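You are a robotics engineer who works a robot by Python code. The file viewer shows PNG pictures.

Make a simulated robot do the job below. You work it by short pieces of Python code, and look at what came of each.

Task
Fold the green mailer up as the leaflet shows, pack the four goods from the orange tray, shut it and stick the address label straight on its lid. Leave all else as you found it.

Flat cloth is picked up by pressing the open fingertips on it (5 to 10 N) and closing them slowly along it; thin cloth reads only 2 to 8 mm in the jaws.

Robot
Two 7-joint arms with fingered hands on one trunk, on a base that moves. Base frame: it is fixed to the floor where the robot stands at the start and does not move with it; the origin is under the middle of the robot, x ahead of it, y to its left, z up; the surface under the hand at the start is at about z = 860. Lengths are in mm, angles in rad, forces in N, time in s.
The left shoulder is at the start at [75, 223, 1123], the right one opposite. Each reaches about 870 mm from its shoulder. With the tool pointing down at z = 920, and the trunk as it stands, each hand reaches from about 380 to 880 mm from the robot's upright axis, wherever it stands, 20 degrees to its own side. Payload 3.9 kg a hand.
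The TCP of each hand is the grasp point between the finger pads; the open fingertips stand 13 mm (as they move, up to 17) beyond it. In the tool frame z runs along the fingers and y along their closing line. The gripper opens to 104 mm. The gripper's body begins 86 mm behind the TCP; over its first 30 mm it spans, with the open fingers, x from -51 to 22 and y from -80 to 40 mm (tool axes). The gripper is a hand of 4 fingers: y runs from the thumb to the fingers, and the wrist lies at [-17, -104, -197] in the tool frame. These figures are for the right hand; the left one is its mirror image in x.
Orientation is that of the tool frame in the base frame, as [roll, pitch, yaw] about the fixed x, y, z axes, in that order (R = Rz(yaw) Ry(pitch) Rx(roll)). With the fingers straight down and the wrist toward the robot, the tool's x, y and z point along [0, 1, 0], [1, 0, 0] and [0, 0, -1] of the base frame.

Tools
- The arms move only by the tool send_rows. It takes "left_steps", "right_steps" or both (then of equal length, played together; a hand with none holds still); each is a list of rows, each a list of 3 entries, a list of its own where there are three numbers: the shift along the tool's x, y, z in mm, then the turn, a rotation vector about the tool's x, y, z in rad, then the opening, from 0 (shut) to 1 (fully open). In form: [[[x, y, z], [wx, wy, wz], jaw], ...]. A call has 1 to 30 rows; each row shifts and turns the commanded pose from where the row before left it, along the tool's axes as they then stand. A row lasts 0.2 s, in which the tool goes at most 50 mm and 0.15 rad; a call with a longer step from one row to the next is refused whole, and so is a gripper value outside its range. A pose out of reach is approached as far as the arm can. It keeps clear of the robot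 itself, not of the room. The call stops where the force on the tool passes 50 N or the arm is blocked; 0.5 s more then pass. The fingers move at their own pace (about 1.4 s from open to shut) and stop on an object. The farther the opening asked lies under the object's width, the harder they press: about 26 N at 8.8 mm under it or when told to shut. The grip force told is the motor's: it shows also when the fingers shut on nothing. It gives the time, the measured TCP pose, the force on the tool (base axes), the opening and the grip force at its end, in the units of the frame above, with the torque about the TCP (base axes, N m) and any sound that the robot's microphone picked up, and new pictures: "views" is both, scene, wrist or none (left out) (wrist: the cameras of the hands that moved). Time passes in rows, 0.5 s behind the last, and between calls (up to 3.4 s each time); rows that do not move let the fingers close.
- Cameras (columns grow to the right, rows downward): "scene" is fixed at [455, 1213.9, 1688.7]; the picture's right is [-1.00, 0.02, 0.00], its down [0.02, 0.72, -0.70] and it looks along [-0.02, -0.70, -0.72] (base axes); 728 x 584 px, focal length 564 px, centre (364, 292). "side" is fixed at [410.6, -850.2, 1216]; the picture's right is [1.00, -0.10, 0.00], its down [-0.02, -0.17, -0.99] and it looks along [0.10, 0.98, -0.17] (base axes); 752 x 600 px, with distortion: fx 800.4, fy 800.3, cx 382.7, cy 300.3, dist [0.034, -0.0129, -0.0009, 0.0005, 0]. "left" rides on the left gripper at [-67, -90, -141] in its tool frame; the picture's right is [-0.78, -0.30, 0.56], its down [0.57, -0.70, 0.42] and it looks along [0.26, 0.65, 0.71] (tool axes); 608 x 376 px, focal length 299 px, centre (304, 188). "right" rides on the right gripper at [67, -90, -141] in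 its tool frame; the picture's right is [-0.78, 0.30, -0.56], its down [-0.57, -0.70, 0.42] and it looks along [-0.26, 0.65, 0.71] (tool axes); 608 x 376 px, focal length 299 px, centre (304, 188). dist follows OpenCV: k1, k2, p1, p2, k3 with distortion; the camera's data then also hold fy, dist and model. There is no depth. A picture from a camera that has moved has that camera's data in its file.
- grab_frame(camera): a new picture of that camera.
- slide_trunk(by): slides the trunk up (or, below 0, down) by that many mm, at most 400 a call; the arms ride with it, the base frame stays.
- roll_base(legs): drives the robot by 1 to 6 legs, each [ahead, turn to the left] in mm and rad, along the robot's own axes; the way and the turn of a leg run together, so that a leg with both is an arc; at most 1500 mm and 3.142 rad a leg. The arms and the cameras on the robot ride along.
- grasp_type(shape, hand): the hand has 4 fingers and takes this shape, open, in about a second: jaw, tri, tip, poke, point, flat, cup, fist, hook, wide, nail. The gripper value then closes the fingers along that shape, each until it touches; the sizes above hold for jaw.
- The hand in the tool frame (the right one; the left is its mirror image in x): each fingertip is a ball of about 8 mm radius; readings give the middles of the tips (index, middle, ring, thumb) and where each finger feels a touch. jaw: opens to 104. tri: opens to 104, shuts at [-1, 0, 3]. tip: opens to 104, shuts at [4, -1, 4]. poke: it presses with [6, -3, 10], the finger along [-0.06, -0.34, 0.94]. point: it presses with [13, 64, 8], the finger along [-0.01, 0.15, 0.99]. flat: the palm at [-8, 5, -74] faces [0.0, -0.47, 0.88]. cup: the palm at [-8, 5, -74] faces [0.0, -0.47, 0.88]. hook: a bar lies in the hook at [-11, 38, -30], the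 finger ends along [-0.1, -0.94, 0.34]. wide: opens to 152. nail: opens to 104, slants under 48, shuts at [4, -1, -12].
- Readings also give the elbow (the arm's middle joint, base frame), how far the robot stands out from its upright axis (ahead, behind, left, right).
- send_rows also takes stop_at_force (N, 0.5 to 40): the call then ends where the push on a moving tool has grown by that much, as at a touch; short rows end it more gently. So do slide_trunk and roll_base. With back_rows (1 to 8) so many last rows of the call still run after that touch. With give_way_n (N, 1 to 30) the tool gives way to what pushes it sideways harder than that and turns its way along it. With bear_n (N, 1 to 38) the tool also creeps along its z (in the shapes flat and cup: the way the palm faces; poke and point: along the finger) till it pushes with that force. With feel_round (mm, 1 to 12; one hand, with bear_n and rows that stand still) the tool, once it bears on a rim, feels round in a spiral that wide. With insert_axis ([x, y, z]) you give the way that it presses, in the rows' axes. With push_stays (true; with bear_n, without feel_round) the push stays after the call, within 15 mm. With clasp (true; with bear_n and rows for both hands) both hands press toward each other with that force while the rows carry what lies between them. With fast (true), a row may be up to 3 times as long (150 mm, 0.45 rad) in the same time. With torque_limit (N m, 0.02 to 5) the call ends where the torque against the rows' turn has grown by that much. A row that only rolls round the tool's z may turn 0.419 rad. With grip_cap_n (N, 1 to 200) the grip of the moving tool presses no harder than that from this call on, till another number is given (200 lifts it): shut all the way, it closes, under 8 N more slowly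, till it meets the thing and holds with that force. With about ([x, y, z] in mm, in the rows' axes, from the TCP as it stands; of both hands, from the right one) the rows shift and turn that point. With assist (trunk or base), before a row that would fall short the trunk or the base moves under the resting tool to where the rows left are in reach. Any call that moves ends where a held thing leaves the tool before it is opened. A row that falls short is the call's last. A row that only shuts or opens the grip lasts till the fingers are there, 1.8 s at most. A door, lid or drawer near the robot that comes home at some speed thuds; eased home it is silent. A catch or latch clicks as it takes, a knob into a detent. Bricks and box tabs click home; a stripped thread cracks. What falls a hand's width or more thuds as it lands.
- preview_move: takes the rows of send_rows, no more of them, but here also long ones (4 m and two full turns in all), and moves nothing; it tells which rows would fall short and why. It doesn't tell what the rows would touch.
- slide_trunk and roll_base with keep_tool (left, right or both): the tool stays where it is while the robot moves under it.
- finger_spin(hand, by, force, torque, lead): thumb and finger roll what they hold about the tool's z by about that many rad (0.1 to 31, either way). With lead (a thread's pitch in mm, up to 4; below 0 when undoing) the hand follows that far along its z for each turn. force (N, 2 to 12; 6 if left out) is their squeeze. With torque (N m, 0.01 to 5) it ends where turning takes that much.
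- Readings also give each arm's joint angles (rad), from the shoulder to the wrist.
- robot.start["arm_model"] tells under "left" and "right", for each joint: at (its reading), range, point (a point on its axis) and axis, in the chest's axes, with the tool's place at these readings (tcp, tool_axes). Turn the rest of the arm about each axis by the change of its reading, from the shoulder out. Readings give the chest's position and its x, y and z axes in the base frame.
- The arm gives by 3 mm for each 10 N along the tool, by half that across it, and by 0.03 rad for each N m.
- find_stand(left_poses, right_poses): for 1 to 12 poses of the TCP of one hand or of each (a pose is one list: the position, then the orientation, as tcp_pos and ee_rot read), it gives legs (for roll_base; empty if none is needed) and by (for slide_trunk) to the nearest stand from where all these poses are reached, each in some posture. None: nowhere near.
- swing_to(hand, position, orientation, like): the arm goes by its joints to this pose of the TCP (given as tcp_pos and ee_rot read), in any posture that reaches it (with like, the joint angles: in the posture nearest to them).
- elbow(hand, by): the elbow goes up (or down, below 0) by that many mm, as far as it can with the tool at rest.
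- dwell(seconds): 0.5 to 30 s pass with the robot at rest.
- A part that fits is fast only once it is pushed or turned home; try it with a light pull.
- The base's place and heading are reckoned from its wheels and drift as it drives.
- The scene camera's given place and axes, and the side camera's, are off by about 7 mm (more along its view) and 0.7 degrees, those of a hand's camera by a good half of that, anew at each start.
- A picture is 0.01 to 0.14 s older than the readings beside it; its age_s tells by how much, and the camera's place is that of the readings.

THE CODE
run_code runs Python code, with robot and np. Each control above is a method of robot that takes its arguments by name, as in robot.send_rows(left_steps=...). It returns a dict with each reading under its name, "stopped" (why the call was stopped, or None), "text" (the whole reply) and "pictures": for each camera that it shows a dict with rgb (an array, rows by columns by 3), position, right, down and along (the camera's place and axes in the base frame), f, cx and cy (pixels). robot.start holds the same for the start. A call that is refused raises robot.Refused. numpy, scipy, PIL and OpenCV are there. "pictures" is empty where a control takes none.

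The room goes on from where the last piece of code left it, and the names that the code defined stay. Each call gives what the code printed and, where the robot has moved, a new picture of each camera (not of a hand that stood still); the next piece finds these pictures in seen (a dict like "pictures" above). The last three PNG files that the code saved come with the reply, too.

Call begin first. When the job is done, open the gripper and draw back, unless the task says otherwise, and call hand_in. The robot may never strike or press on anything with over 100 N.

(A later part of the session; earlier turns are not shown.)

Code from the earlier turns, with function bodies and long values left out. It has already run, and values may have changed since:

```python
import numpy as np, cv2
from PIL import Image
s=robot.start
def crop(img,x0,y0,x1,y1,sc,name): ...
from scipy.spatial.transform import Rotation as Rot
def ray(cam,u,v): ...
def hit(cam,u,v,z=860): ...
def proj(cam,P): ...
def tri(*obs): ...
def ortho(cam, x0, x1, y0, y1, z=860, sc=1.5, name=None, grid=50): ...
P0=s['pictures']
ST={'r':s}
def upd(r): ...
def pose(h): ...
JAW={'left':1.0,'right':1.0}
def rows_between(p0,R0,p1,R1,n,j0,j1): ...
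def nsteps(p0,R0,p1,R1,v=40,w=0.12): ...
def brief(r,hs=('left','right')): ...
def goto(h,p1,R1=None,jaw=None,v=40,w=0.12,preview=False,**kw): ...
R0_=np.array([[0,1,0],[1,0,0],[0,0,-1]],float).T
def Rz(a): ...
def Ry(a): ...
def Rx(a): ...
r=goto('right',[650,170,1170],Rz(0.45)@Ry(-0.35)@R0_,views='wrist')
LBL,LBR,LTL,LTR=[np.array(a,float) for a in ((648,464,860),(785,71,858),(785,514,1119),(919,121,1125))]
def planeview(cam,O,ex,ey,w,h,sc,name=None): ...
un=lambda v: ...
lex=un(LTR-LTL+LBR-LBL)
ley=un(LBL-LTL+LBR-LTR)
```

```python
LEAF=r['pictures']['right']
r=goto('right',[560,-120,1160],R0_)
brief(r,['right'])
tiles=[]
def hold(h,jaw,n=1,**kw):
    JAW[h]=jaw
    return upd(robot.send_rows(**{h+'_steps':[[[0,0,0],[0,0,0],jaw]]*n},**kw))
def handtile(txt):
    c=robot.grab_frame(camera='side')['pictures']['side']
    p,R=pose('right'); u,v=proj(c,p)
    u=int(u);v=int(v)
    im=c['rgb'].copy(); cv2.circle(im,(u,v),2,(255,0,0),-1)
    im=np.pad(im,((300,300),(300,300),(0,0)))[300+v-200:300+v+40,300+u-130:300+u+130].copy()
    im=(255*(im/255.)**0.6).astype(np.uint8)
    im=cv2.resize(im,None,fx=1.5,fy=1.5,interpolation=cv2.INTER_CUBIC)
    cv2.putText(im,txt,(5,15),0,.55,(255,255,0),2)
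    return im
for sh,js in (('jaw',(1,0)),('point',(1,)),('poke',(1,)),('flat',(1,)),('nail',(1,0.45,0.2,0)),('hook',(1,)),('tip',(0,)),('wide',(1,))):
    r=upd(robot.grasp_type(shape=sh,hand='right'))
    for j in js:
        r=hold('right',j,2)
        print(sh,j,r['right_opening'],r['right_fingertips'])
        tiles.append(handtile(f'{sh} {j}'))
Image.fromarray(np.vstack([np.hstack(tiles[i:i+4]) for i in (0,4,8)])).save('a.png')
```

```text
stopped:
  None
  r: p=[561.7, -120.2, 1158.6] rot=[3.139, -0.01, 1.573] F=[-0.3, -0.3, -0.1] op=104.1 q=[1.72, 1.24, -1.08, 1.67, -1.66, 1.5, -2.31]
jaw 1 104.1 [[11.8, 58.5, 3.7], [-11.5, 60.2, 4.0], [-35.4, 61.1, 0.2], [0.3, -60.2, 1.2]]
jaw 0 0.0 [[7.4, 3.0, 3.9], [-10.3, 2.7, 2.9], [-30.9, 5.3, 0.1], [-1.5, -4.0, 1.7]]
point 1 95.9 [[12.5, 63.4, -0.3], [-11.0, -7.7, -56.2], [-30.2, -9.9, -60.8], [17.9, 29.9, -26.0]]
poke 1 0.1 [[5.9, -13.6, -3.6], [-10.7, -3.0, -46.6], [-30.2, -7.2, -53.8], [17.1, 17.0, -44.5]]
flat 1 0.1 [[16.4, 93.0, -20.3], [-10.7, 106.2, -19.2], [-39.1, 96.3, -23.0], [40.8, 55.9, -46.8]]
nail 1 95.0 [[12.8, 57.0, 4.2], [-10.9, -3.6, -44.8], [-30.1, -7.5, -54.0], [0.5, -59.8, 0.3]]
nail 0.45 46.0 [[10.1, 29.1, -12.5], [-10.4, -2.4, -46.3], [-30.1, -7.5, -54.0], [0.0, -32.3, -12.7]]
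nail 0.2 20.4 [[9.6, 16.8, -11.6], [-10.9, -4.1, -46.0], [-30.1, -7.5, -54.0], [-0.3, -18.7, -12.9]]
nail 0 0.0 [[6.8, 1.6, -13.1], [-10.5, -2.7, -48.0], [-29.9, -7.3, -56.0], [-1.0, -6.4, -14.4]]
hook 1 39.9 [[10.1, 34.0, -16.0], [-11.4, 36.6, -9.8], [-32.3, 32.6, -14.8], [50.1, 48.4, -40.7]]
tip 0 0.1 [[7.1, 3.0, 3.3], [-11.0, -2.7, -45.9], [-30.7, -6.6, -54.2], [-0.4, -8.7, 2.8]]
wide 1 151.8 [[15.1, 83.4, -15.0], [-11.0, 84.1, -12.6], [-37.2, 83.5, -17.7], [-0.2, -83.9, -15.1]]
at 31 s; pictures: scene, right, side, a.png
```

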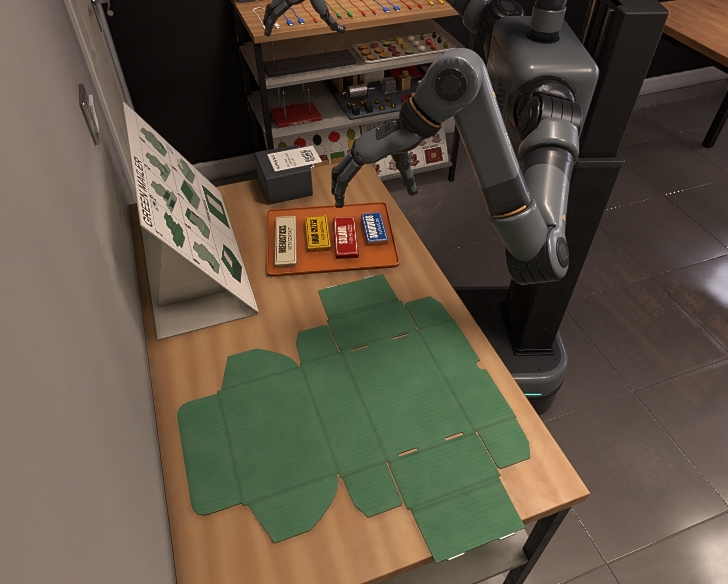

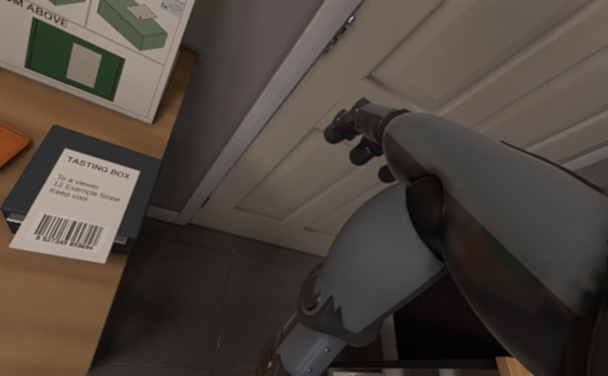

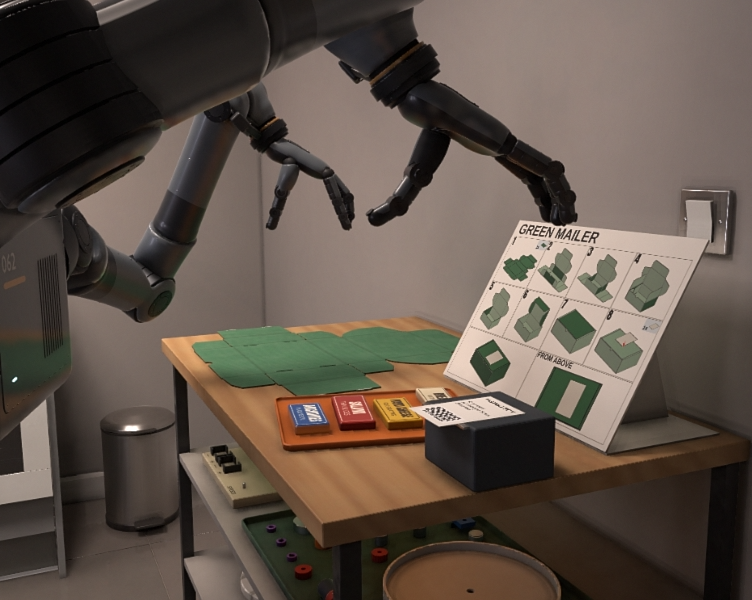

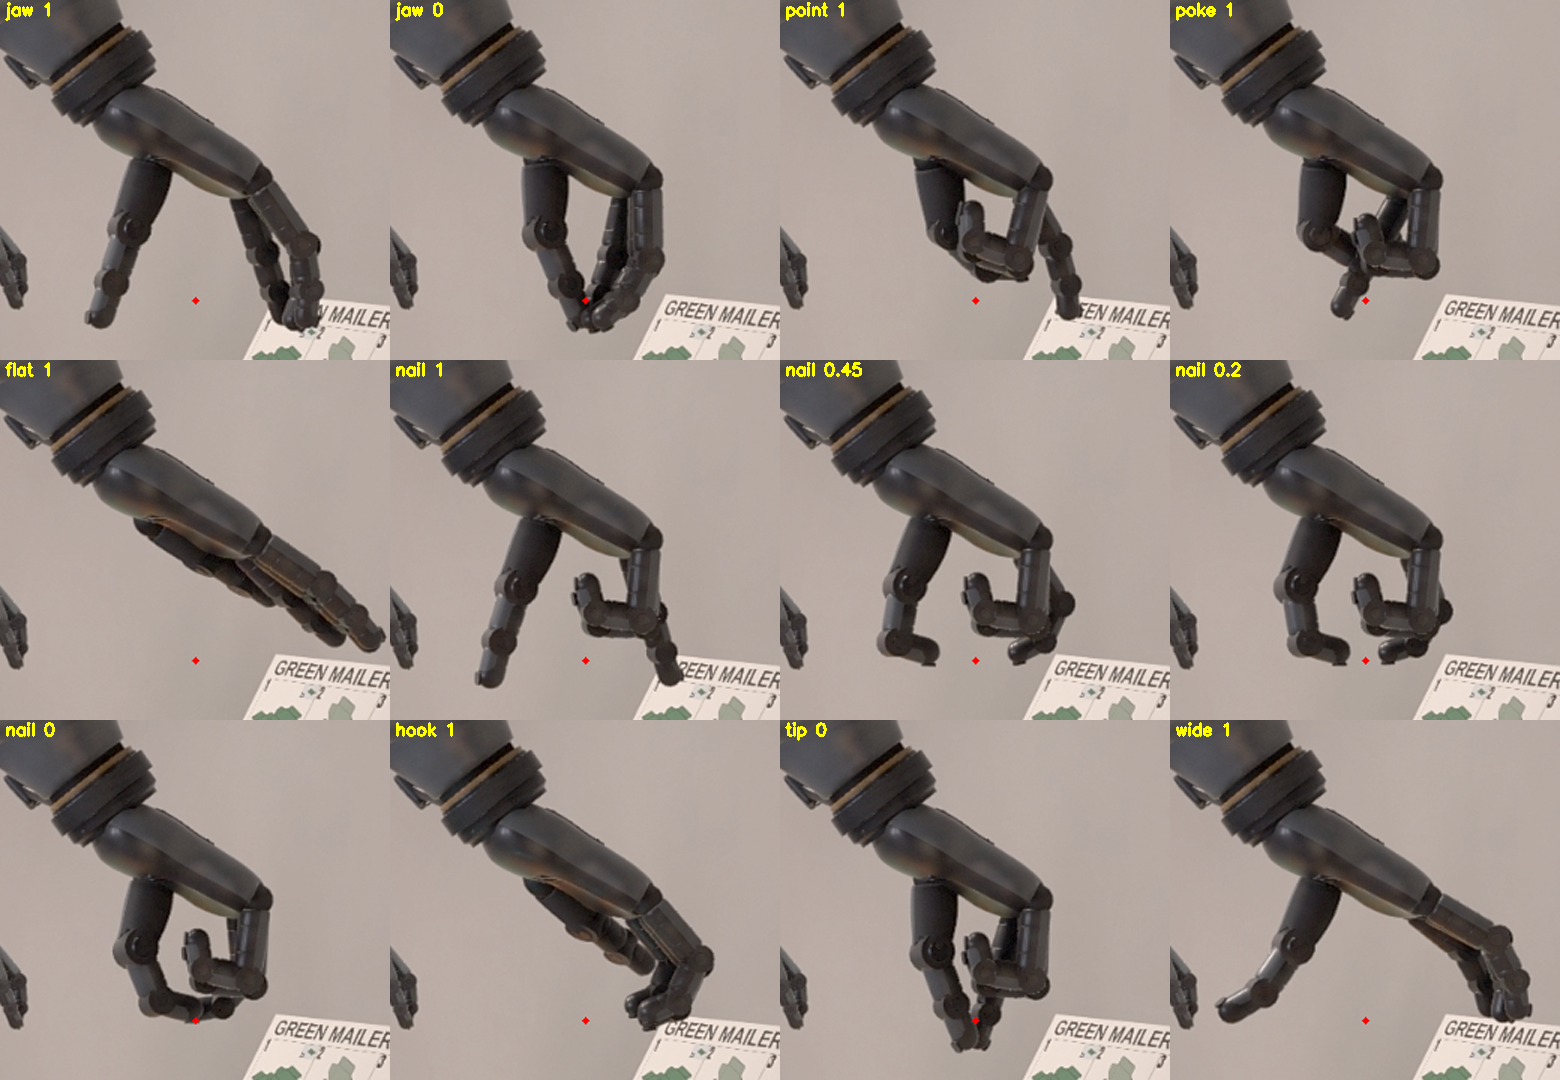

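```python
r=upd(robot.grasp_type(shape='jaw',hand='right')); JAW['right']=1.0
AM={h:{k:np.array(v) for k,v in s['arm_model'][h].items()} for h in('left','right')}
def rodr(a,t):
    K=np.array([[0,-a[2],a[1]],[a[2],0,-a[0]],[-a[1],a[0],0]]);return np.eye(3)+np.sin(t)*K+(1-np.cos(t))*K@K
def fk(h,q):
    m=AM[h];R=np.eye(3);t=np.zeros(3);pts=[];axs=[]
    for i in range(7):
        a=m['axis'][i]/np.linalg.norm(m['axis'][i]);p=m['point'][i]
        pts.append(R@p+t);axs.append(R@a)
        Ri=rodr(a,q[i]-m['at'][i]); t=t+R@(p-Ri@p); R=R@Ri
    return R@m['tcp']+t,R@m['tool_axes'].T,np.array(pts),np.array(axs)
def ik(h,p,R,q0,it=80,marg=0.03):
    m=AM[h];lo,hi=m['range'][:,0]+marg,m['range'][:,1]-marg;q=np.clip(np.array(q0,float),lo,hi)
    for k in range(it):
        pp,RR,pts,axs=fk(h,q)
        e=np.r_[(p-pp)/300,Rot.from_matrix(R@RR.T).as_rotvec()]
        if np.linalg.norm(e)<1e-3: break
        J=np.vstack([np.cross(axs,pp-pts).T/300,axs.T])
        free=np.ones(7,bool)
        for _ in range(3):
            Jf=J*free
            dq=Jf.T@np.linalg.solve(Jf@Jf.T+2e-3*np.eye(6),e)
            bad=((q<=lo)&(dq<0))|((q>=hi)&(dq>0))
            if not bad.any(): break
            free&=~bad
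        dq*=min(1,0.4/np.abs(dq).max()) if np.abs(dq).max()>0 else 1
        q=np.clip(q+dq,lo,hi)
    return q,np.linalg.norm(e)
def margin(h,q):
    m=AM[h];return np.minimum(q-m['range'][:,0],m['range'][:,1]-q).min()
rng=np.random.default_rng(0)
def iks(h,p,R,n=12):
    m=AM[h];out=[]
    for i in range(n):
        q0=rng.uniform(m['range'][:,0],m['range'][:,1])*0.6+0.4*np.array([0.7,0.7,0,1.5,0,0,0])
        q,e=ik(h,p,R,q0,60)
        if e<2e-3: out.append((margin(h,q),q,fk(h,q)[2][3]))
    out.sort(key=lambda a:-a[0]);return out
p,R,_,_=fk('right',r['right_joint angles']);print(p+r['chest position'],r['right_tcp_pos'])
for chest in (1122,1300):
  for (x,y) in ((420,-100),(560,-150),(560,0),(720,-150)):
    for yaw in (-1.57,0,0.8,1.57,2.4):
        o=iks('right',np.array([x,y,880-chest]),Rz(yaw)@R0_,10)
        print(chest,x,y,yaw,len(o),(round(o[0][0],2),np.round(o[0][1],2).tolist(),np.round(o[0][2]+[0,0,chest]).tolist()) if o else None)
```

```text
[ 560.06650109 -120.34353916 1159.31862469] [560.6, -119.5, 1158.4]
1122 420 -100 -1.57 1 (np.float64(0.03), [1.51, 0.78, -1.49, 1.84, -1.69, 1.98, -0.24], [360.0, -325.0, 1160.0])
1122 420 -100 0 5 (np.float64(0.13), [1.37, 1.29, -1.36, 2.38, -2.21, 1.31, -1.61], [271.0, -443.0, 1176.0])
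1122 420 -100 0.8 6 (np.float64(0.19), [0.11, 0.35, -0.02, 2.27, -2.4, 1.71, 2.82], [132.0, -320.0, 855.0])
1122 420 -100 1.57 7 (np.float64(0.53), [0.41, 0.85, -0.35, 1.94, -1.65, 1.48, 2.29], [203.0, -423.0, 955.0])
1122 420 -100 2.4 5 (np.float64(0.73), [1.39, 1.15, -1.59, 1.73, -0.83, 1.28, 1.36], [300.0, -419.0, 1159.0])
1122 560 -150 -1.57 4 (np.float64(0.43), [1.95, 0.67, -2.14, 1.39, -1.35, 1.51, -0.68], [354.0, -265.0, 1258.0])
1122 560 -150 0 8 (np.float64(0.37), [0.41, 0.56, -0.49, 2.11, 0.31, -1.63, 0.77], [216.0, -354.0, 904.0])
1122 560 -150 0.8 6 (np.float64(0.46), [0.44, 0.74, -0.36, 2.05, 0.97, -1.39, -0.01], [218.0, -398.0, 939.0])
1122 560 -150 1.57 5 (np.float64(0.99), [1.3, 1.18, -1.52, 1.43, -0.78, 1.02, 1.77], [289.0, -430.0, 1146.0])
1122 560 -150 2.4 8 (np.float64(0.41), [1.34, 0.9, -1.25, 1.35, 2.21, -1.6, -1.7], [339.0, -367.0, 1132.0])
1122 560 0 -1.57 2 (np.float64(0.03), [1.58, 0.31, -1.43, 1.0, -1.85, 1.97, -0.64], [380.0, -190.0, 1140.0])
1122 560 0 0 9 (np.float64(0.54), [1.22, 0.76, -1.09, 1.75, -2.33, 1.41, -1.93], [348.0, -343.0, 1089.0])
1122 560 0 0.8 8 (np.float64(0.5), [1.63, 1.0, -1.77, 2.01, 1.09, -0.59, 0.85], [330.0, -371.0, 1198.0])
1122 560 0 1.57 6 (np.float64(0.81), [1.04, 0.75, -0.91, 1.7, 1.61, -1.19, -0.56], [330.0, -355.0, 1046.0])
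1122 560 0 2.4 6 (np.float64(0.45), [1.36, 0.55, -1.15, 1.21, 2.08, -1.56, -1.5], [373.0, -276.0, 1107.0])
1122 720 -150 -1.57 4 (np.float64(0.25), [1.38, -0.11, 0.76, 0.55, 1.95, 1.75, -1.62], [362.0, -135.0, 1079.0])
1122 720 -150 0 5 (np.float64(0.86), [1.06, 0.81, -1.04, 1.5, 0.79, -1.15, 0.96], [327.0, -367.0, 1057.0])
1122 720 -150 0.8 9 (np.float64(1.04), [1.42, 0.93, -1.47, 1.31, 1.82, -0.73, -0.22], [340.0, -367.0, 1149.0])
1122 720 -150 1.57 0 None
1122 720 -150 2.4 0 None
1300 420 -100 -1.57 6 (np.float64(0.22), [1.21, 0.58, -1.6, 1.58, -2.0, 1.78, -0.24], [356.0, -298.0, 1230.0])
1300 420 -100 0 5 (np.float64(0.41), [-0.37, 0.0, -0.59, 2.09, -0.45, -1.18, 0.45], [-14.0, -204.0, 1022.0])
1300 420 -100 0.8 8 (np.float64(0.3), [0.39, 1.12, -1.17, 2.21, 0.39, -0.71, 0.62], [171.0, -466.0, 1172.0])
1300 420 -100 1.57 6 (np.float64(0.83), [0.25, 0.78, -0.58, 1.69, -1.76, 1.16, 1.98], [164.0, -411.0, 1097.0])
1300 420 -100 2.4 6 (np.float64(0.75), [0.9, 0.88, -1.34, 1.42, -1.2, 1.25, 1.24], [292.0, -394.0, 1198.0])
1300 560 -150 -1.57 9 (np.float64(0.5), [1.42, 0.51, -1.85, 1.11, -1.77, 1.5, -0.61], [374.0, -265.0, 1278.0])
1300 560 -150 0 9 (np.float64(0.66), [0.45, 0.82, -0.98, 1.85, 0.22, -1.09, 1.18], [207.0, -408.0, 1118.0])
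1300 560 -150 0.8 7 (np.float64(0.74), [0.25, 0.57, -0.48, 1.77, 0.77, -1.07, -0.23], [172.0, -363.0, 1065.0])
1300 560 -150 1.57 9 (np.float64(0.91), [0.69, 0.82, -0.85, 1.49, 1.62, -1.1, -1.08], [265.0, -397.0, 1160.0])
1300 560 -150 2.4 7 (np.float64(0.61), [1.25, 0.59, -1.91, 0.68, -0.56, 1.4, 0.76], [356.0, -302.0, 1234.0])
1300 560 0 -1.57 7 (np.float64(0.42), [1.45, 0.02, -1.89, 0.6, -1.61, 1.59, -0.67], [357.0, -127.0, 1247.0])
1300 560 0 0 7 (np.float64(0.76), [0.75, 0.53, -1.28, 1.67, 0.22, -1.24, 1.44], [287.0, -319.0, 1121.0])
1300 560 0 0.8 9 (np.float64(0.81), [0.93, 0.74, -1.43, 1.7, 0.68, -0.66, 0.67], [309.0, -361.0, 1184.0])
1300 560 0 1.57 6 (np.float64(1.0), [0.9, 0.6, -1.11, 1.43, 1.53, -0.93, -0.8], [317.0, -326.0, 1166.0])
1300 560 0 2.4 9 (np.float64(0.4), [1.39, 0.23, -1.72, 0.69, 2.46, -1.31, -1.94], [371.0, -189.0, 1248.0])
1300 720 -150 -1.57 0 None
1300 720 -150 0 8 (np.float64(1.07), [1.06, 0.67, -1.47, 1.19, 0.69, -0.72, 1.21], [333.0, -333.0, 1204.0])
1300 720 -150 0.8 10 (np.float64(0.9), [0.98, 0.57, -1.04, 0.93, 1.45, -0.73, -0.46], [332.0, -314.0, 1183.0])
1300 720 -150 1.57 0 None
1300 720 -150 2.4 0 None
at 32 s; pictures: scene, right, side
```

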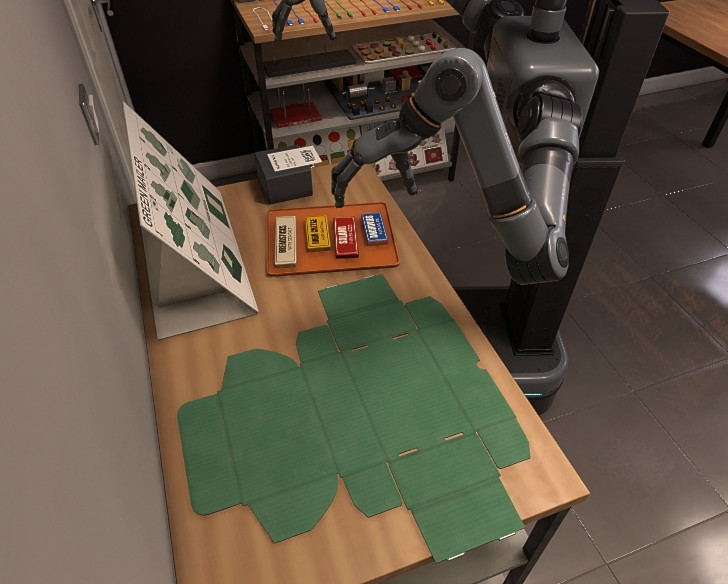

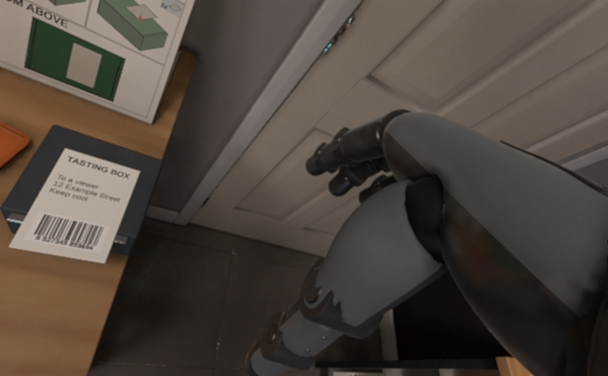

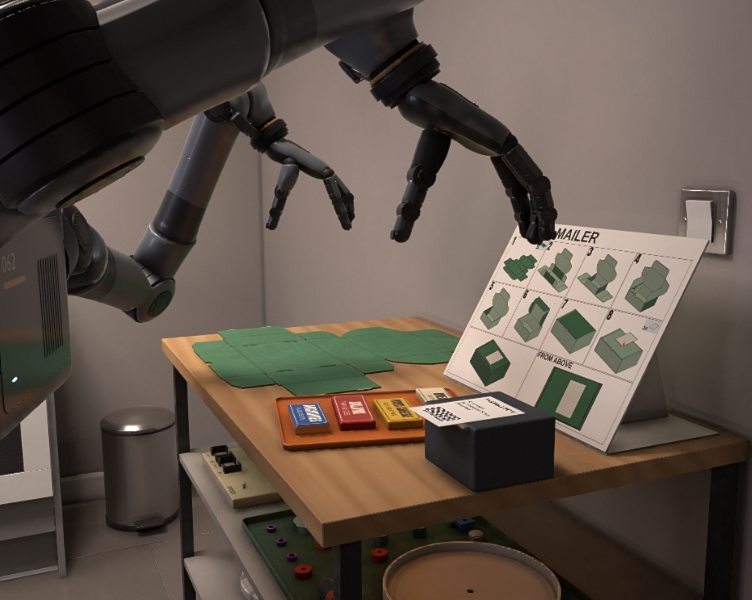

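```python
print(hit(P0['side'],50,578,0),hit(P0['side'],140,533,0),hit(P0['scene'],706,146,0),hit(P0['scene'],450,181,0))
print('base',hit(P0['scene'],566,360,200),hit(P0['scene'],545,385,200),hit(P0['scene'],460,288,200))
r=upd(robot.slide_trunk(by=170)); brief(r)
def chest():
    r=ST['r'];return np.array(r['chest position']),np.array(r['chest axes']).T
def to_chest(p,R):
    c,C=chest();return C.T@(np.array(p)-c),C.T@R
QN={'right':np.array([0.6,0.65,-0.9,1.7,0.7,-1.0,0.3])}
p,R,_,_=fk('right',QN['right']);print(p,R)
for sg in ([1,1,-1,1,-1,1,-1],[1,1,-1,1,-1,-1,-1],[1,1,1,1,1,1,1],[1,1,-1,1,1,1,1]):
    print(sg,fk('left',QN['right']*sg)[0])
```

```text
[-351.27809806 1440.1762943     0.        ] [-145.76840996 1708.35955687    0.        ] [-1514.38229315 -1519.40154183     0.        ] [  -43.21496611 -1215.49471882     0.        ]
base [-235.66297039   94.92645057  200.        ] [-142.14137546  191.859483    200.        ] [  66.60972139 -244.98036365  200.        ]
stopped:
  None
  l: p=[420.2, 438.9, 1296.4] rot=[-3.141, 0.0, 1.572] F=[0.5, -0.4, -0.2] op=103.6 q=[0.23, 1.1, 0.7, 2.21, 1.31, -2.01, 0.38]
  r: p=[561.3, -120.3, 1329.3] rot=[-3.141, -0.005, 1.574] F=[0.0, 0.1, -0.5] op=94.9 q=[1.72, 1.24, -1.08, 1.67, -1.67, 1.51, -2.31]
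[ 584.05015824  -64.9866561  -399.52587021] [[-0.63462438  0.77145975 -0.04584644]
 [ 0.77280323  0.63309134 -0.04439157]
 [-0.00522135 -0.06360232 -0.99796175]]
[1, 1, -1, 1, -1, 1, -1] [321.64496646 799.46357381 105.59062833]
[1, 1, -1, 1, -1, -1, -1] [361.04985403 501.62475314 330.70221547]
[1, 1, 1, 1, 1, 1, 1] [ 584.14281247   64.81840159 -399.41536885]
[1, 1, -1, 1, 1, 1, 1] [567.94471789 660.63594948 106.1297738 ]
at 34 s; pictures: scene, right, left, side
```

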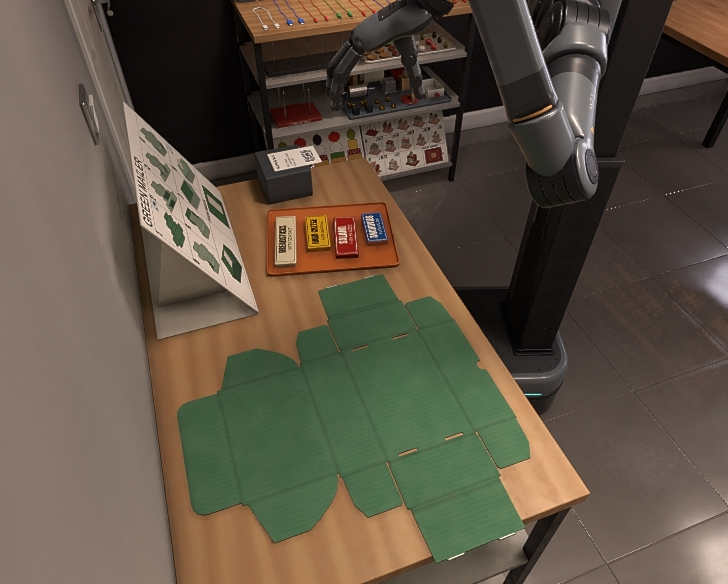

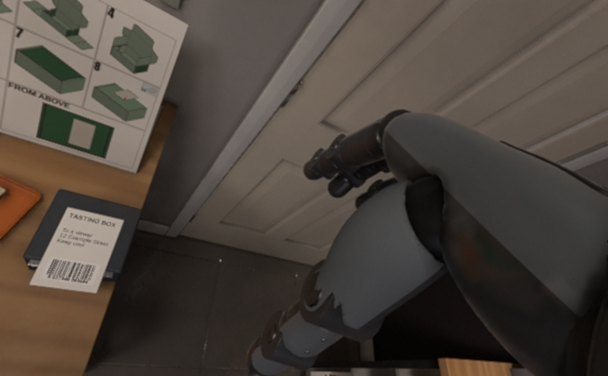

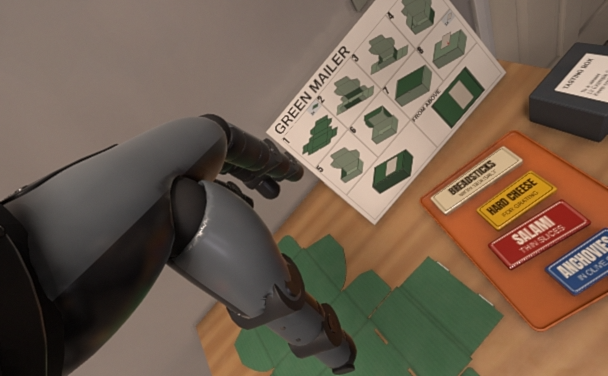

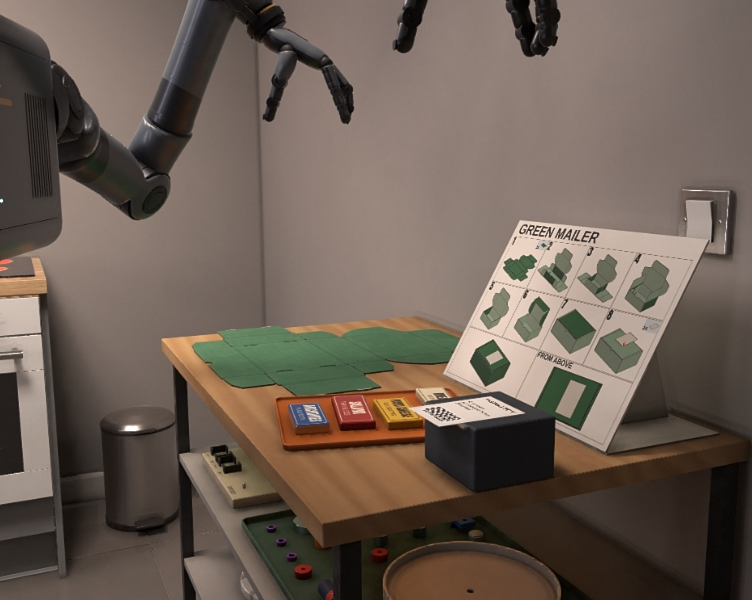

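```python
QN['left']=QN['right']
def eul(R): return Rot.from_matrix(R).as_euler('xyz').tolist()
def swing(h,p,R,like=None):
    pc,Rc=to_chest(p,R)
    q,e=ik(h,pc,Rc,QN[h] if like is None else like)
    r=upd(robot.swing_to(hand=h,position=[float(a) for a in p],orientation=eul(R),like=q.tolist()))
    return r
for h,sg in (('right',-1),('left',1)):
    pc,Rc=to_chest([500,sg*220,1120],Rz(-sg*0.6)@R0_)
    print(ik(h,pc,Rc,QN[h]))
    try:
        r=swing(h,[500,sg*220,1120],Rz(-sg*0.6)@R0_); brief(r,[h])
    except robot.Refused as e: print(e)
```

```text
(array([ 0.30069931,  1.34440539, -0.20425446,  2.34393537,  1.28379069,
       -1.16067394,  0.328771  ]), np.float64(0.0007760993719736341))
stopped:
  None
  r: p=[500.4, -219.8, 1120.5] rot=[-3.139, 0.0, 2.174] F=[0.1, -0.4, -0.1] op=94.9 q=[0.3, 1.34, -0.2, 2.35, 1.28, -1.16, 0.33]
(array([ 0.29206876,  1.34952375, -0.20119163,  2.3465819 ,  1.28432459,
       -1.15430319,  0.32788224]), np.float64(0.0007788678700566701))
stopped:
  None
  l: p=[500.6, 219.0, 1120.3] rot=[3.139, -0.005, 0.975] F=[0.4, 0.0, -0.6] op=103.7 q=[0.3, 1.35, -0.2, 2.35, 1.28, -1.16, 0.34]
at 43 s; pictures: scene, right, left, side
```

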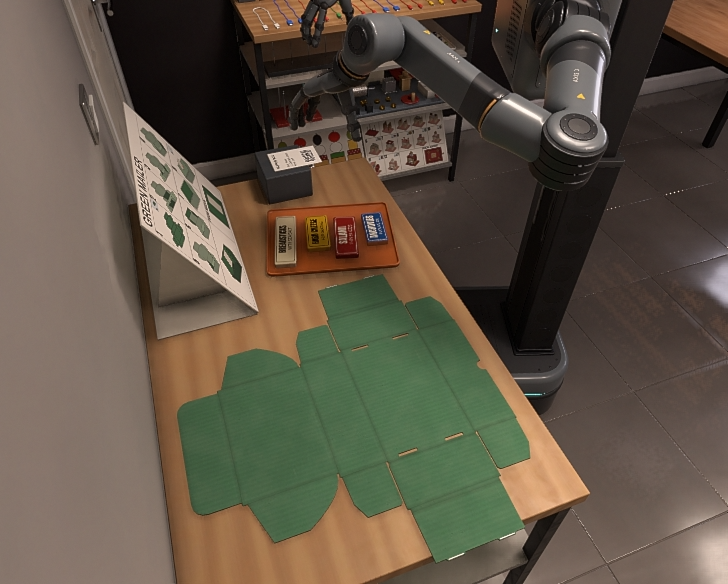

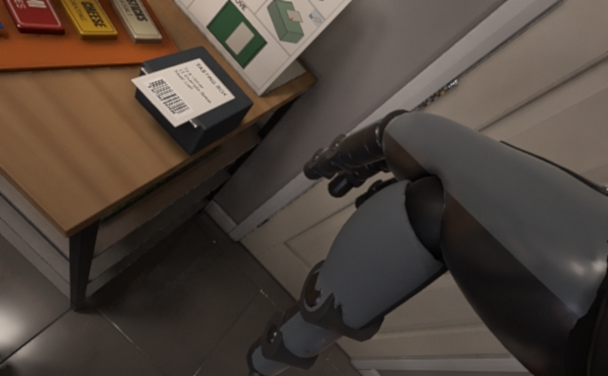

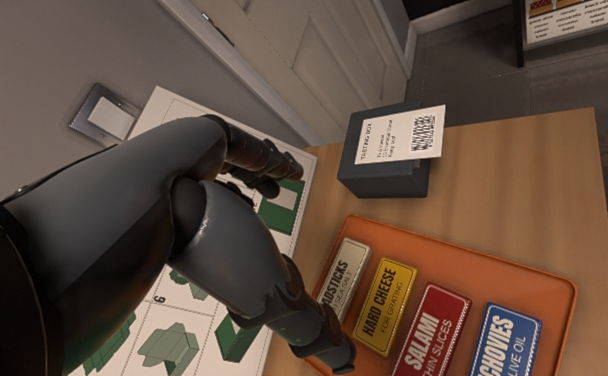

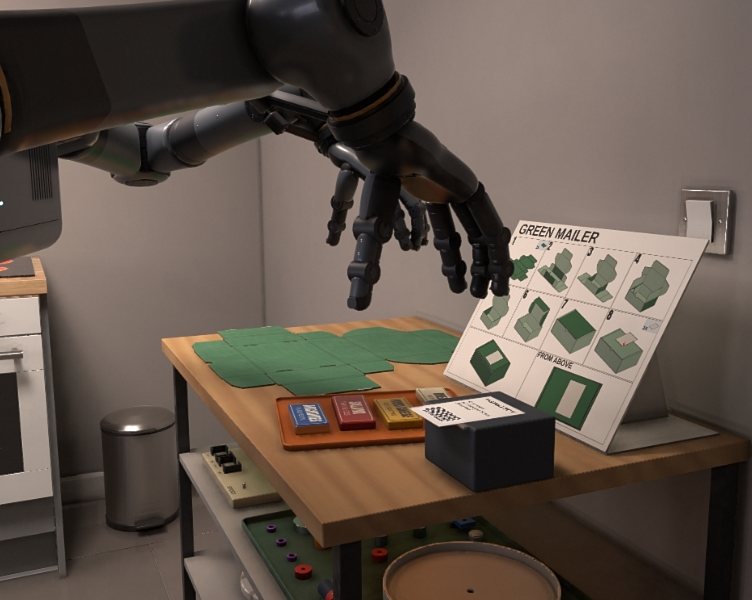

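```python
r=upd(robot.roll_base(legs=[[-150,0],[0,1.897],[442,0],[0,-1.571]]))
print(r['text'])
```

```text
t: 56.9
left_tcp_pos: [125.5, 789.3, 1119.3]
left_ee_rot: [3.14, -0.002, 1.283]
left_contact_force: [0.0, 0.1, 0.6]
left_wrist_torque: [0.01, -0.01, 0.01]
left_opening: 103.7
left_grip_force: 0.1
left_shape: jaw
left_fingertips: [[-12.0, 59.2, 3.2], [10.8, 59.5, 4.0], [35.3, 59.7, 0.3], [-0.2, -60.1, 0.8]]
left_joint angles: [0.304, 1.351, -0.199, 2.346, 1.293, -1.161, 0.326]
left_elbow: [-296.8, 946.3, 1236.3]
right_tcp_pos: [262.1, 371.2, 1118.4]
right_ee_rot: [-3.141, 0.002, 2.491]
right_contact_force: [-0.5, -1.0, -0.5]
right_wrist_torque: [-0.03, 0.01, -0.01]
right_opening: 94.9
right_grip_force: 0.0
right_shape: jaw
right_fingertips: [[12.2, 59.1, 3.3], [-10.7, 60.4, 4.6], [-35.3, 59.7, -0.2], [-0.4, -60.2, 1.3]]
right_joint angles: [0.304, 1.342, -0.199, 2.344, 1.29, -1.168, 0.326]
right_elbow: [14.2, -4.8, 1236.2]
trunk travel left (down, up): [-743.0, 197.0]
robot x, y, heading: [-282.6, 427.4, 0.311]
stands out: [584.0, 235.0, 574.0, 573.0]
chest position: [-281.8, 424.5, 1290.5]
chest axes: [[0.9505, 0.3108, -0.0002], [-0.3108, 0.9505, -0.0003], [0.0001, 0.0003, 1.0]]
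at 57 s; pictures: scene, right, left, side
```

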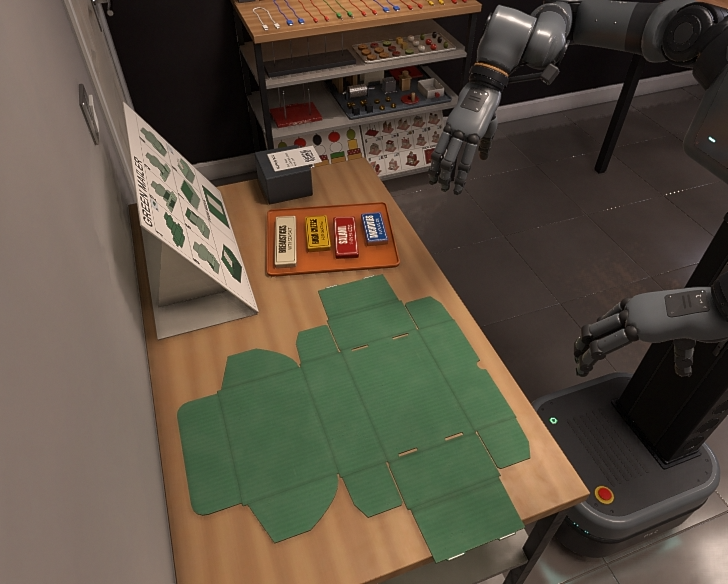

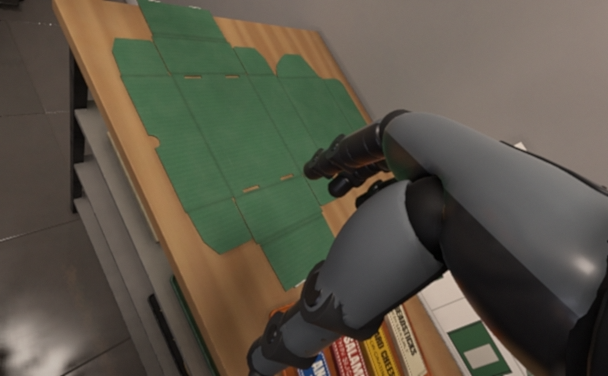

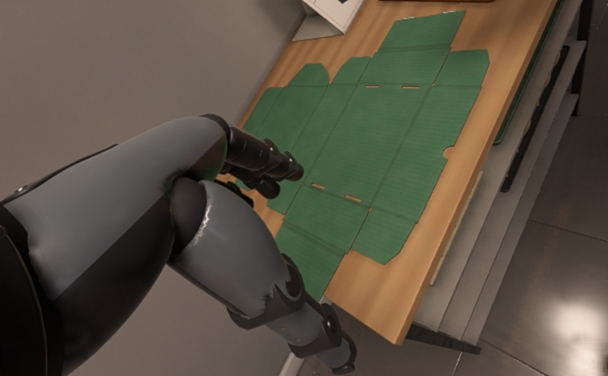

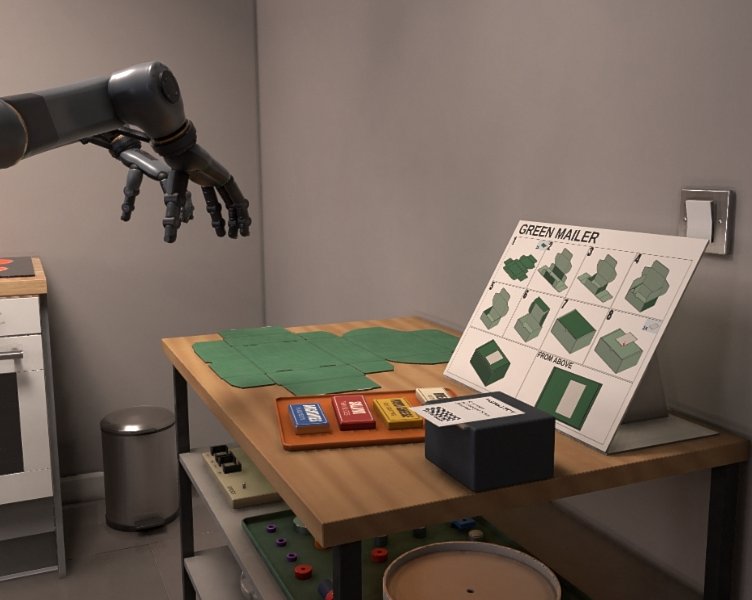

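```python
r=upd(robot.roll_base(legs=[[150,0.015]]))
print(r['robot x, y, heading'],r['stopped'],r['chest position'])
VIEWS=[]
def snap(cams=('left','right','scene','side')):
    d={}
    for c in cams:
        rr=robot.grab_frame(camera=c); d[c]=rr['pictures'][c]
    return d
V=snap(); V['r']=ST['r']; VIEWS.append(V)
print(robot.grab_frame(camera='left').keys())
```

```text
[-142.7, 471.8, 0.327] None [-137.1, 472.0, 1289.9]
dict_keys(['stopped', 'text', 'taken', 'pictures'])
at 61 s; pictures: scene, right, left, side
```

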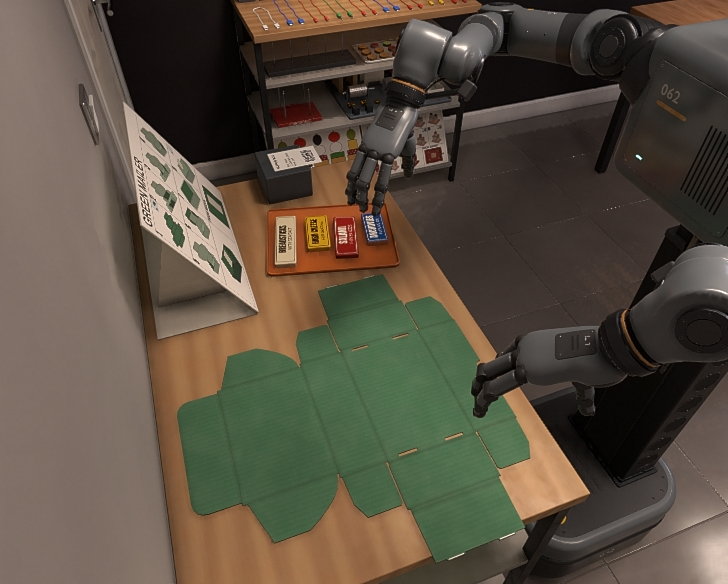

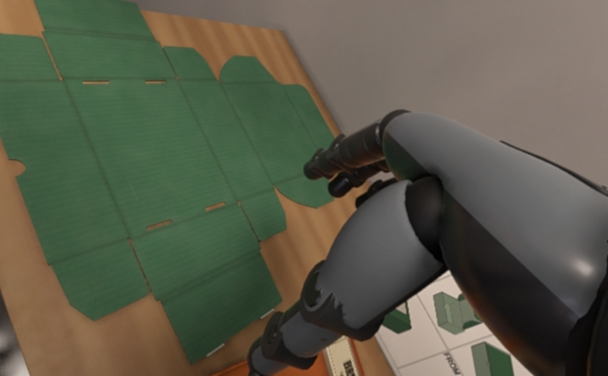

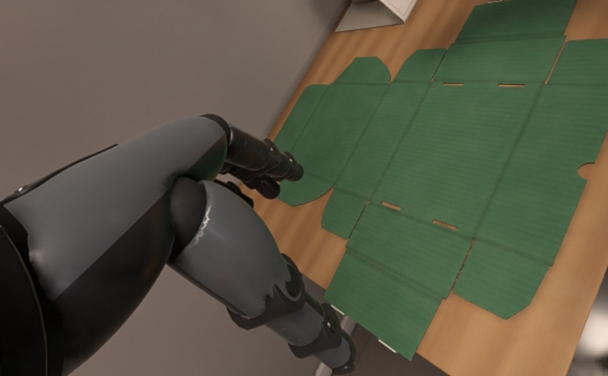

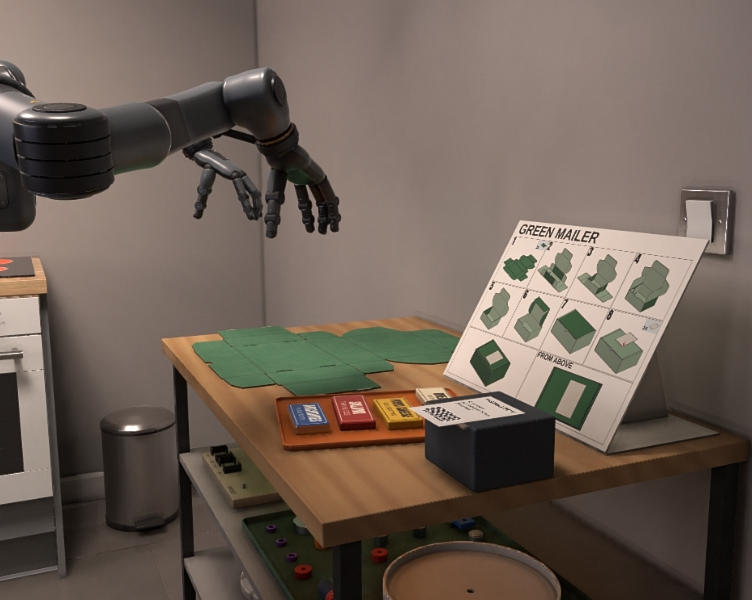

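```python
WO=np.array([372.6,647.6,860.]); WR=Rz(0.33)
def w2b(p): return WO+WR@np.asarray(p,float)
def b2w(p): return WR.T@(np.asarray(p,float)-WO)
def wpose(h,r=None):
    r=ST['r'] if r is None else r
    return b2w(r[h+'_tcp_pos']),WR.T@Rot.from_euler('xyz',r[h+'_ee_rot']).as_matrix()
def O(yaw=0,pitch=0,roll=0):
    "degrees; yaw 0: wrist toward robot; pitch>0: fingers tilt forward (tool z toward hand's forward); roll>0: tool z toward hand's left"
    return Rz(np.radians(yaw))@Ry(-np.radians(pitch))@Rx(np.radians(roll))@R0_
def ypr(R):
    e=Rot.from_matrix(R@R0_.T).as_euler('ZYX',degrees=True);return np.array([e[0],-e[1],e[2]])
def tips(h,r=None):
    r=ST['r'] if r is None else r
    p,R=wpose(h,r);return p+np.array(r[h+'_fingertips'])@R.T
def wb(r=None,hs=('left','right'),t=False):
    r=ST['r'] if r is None else r
    if r['stopped']: print('STOPPED:',r['stopped'])
    for h in hs:
        p,R=wpose(h,r)
        print(f" {h[0]}: p={np.round(p,1).tolist()} ypr={np.round(ypr(R),1).tolist()} F={np.round(WR.T@np.array(r[h+'_contact_force']),1).tolist()} op={r[h+'_opening']} g={r[h+'_grip_force']} q={np.round(r[h+'_joint angles'],2).tolist()}")
        if t: print('    tips',np.round(tips(h,r),1).tolist())
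    known=('t:','left_','right_','trunk travel','robot x','stands out','chest ','left joints allow','right joints allow')
    for l in r['text'].split('\n'):
        if not l.startswith(known) or 'touch' in l or 'feel' in l or 'mean' in l: print('   |',l)
def go(h,p,R=None,**kw):
    return goto(h,w2b(p),None if R is None else WR@R,**kw)
def go2(pl,Rl,pr,Rr,v=40,w=0.12,**kw):
    a=pose('left');b=pose('right')
    pl,pr=w2b(pl),w2b(pr);Rl=a[1] if Rl is None else WR@Rl;Rr=b[1] if Rr is None else WR@Rr
    n=max(nsteps(*a,pl,Rl,v,w),nsteps(*b,pr,Rr,v,w))
    A=rows_between(*a,pl,Rl,n,JAW['left'],JAW['left']);B=rows_between(*b,pr,Rr,n,JAW['right'],JAW['right'])
    for i in range(0,n,30):
        r=upd(robot.send_rows(left_steps=A[i:i+30],right_steps=B[i:i+30],**kw))
        if r['stopped']:break
    return r
wb()
for (x,y,z,yaw,pit) in ((-20,170,180,10,-10),(0,250,130,45,0),(-60,130,230,-10,-25),(60,200,200,70,-10)):
    r=go2([x,y,z],O(-yaw,pit),[x,-y,z],O(yaw,pit)); r=upd(robot.dwell(seconds=0.5)); wb()
    V=snap(); V['r']=ST['r']; VIEWS.append(V)
Image.fromarray(np.vstack([np.hstack([V['left']['rgb'],V['right']['rgb']]) for V in VIEWS[1:]])).save('a.png')
```

```text
l: p=[-38.4, 218.2, 258.7] ypr=[-34.6, 0.1, -0.1] F=[0.8, 0.1, -0.1] op=103.7 g=0.0 q=[0.3, 1.35, -0.2, 2.35, 1.29, -1.16, 0.33]
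 r: p=[-38.4, -221.5, 259.7] ypr=[34.5, -0.1, -0.1] F=[0.1, 0.2, -0.9] op=94.9 g=0.0 q=[0.3, 1.34, -0.2, 2.34, 1.29, -1.17, 0.33]
 l: p=[-23.2, 169.7, 181.4] ypr=[-9.9, -9.7, -0.0] F=[-0.2, 0.5, 0.5] op=103.7 g=0.1 q=[0.56, 1.08, -0.67, 2.24, 0.85, -1.44, 0.9]
 r: p=[-21.9, -170.2, 180.5] ypr=[10.0, -10.2, 0.1] F=[-0.4, -0.5, -0.3] op=94.9 g=0.1 q=[0.58, 1.06, -0.68, 2.23, 0.85, -1.44, 0.9]
   | left_mean force: [0.22, -0.31, -0.07]
   | right_mean force: [0.34, 0.07, -0.14]
 l: p=[0.6, 251.2, 129.9] ypr=[-44.7, -0.4, -0.2] F=[0.3, -0.2, 0.7] op=103.7 g=0.0 q=[0.35, 1.26, -0.52, 2.04, 1.32, -0.91, -0.11]
 r: p=[0.2, -250.5, 129.2] ypr=[44.8, 0.4, -0.4] F=[-0.2, 0.2, 0.9] op=94.9 g=0.0 q=[0.35, 1.26, -0.52, 2.05, 1.3, -0.89, -0.09]
   | left_mean force: [-0.11, -0.23, 0.29]
   | right_mean force: [0.04, 0.06, 0.1]
 l: p=[-60.2, 130.0, 230.0] ypr=[9.5, -24.6, 0.2] F=[-0.1, 0.4, 0.2] op=103.7 g=0.0 q=[0.84, 1.0, -0.72, 2.22, 1.17, -1.81, 1.35]
 r: p=[-60.7, -130.4, 230.1] ypr=[-9.8, -25.1, -0.2] F=[0.5, -0.1, 0.5] op=94.9 g=0.1 q=[0.87, 1.0, -0.74, 2.21, 1.2, -1.79, 1.37]
   | left_mean force: [0.19, 0.19, 0.05]
   | right_mean force: [-0.18, -0.22, -0.42]
 l: p=[57.9, 200.2, 199.7] ypr=[-69.8, -10.0, -0.3] F=[-0.0, 0.2, -0.8] op=103.7 g=0.1 q=[0.84, 0.98, -0.63, 1.68, 1.51, -1.4, -0.51]
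 r: p=[60.5, -198.6, 200.4] ypr=[69.7, -9.8, 0.3] F=[-0.1, -0.2, -0.2] op=94.9 g=0.0 q=[0.87, 0.99, -0.67, 1.68, 1.53, -1.38, -0.5]
   | left_mean force: [-0.21, 0.12, 0.01]
   | right_mean force: [-0.21, -0.22, -0.38]
at 75 s; pictures: scene, right, left, side, a.png
```

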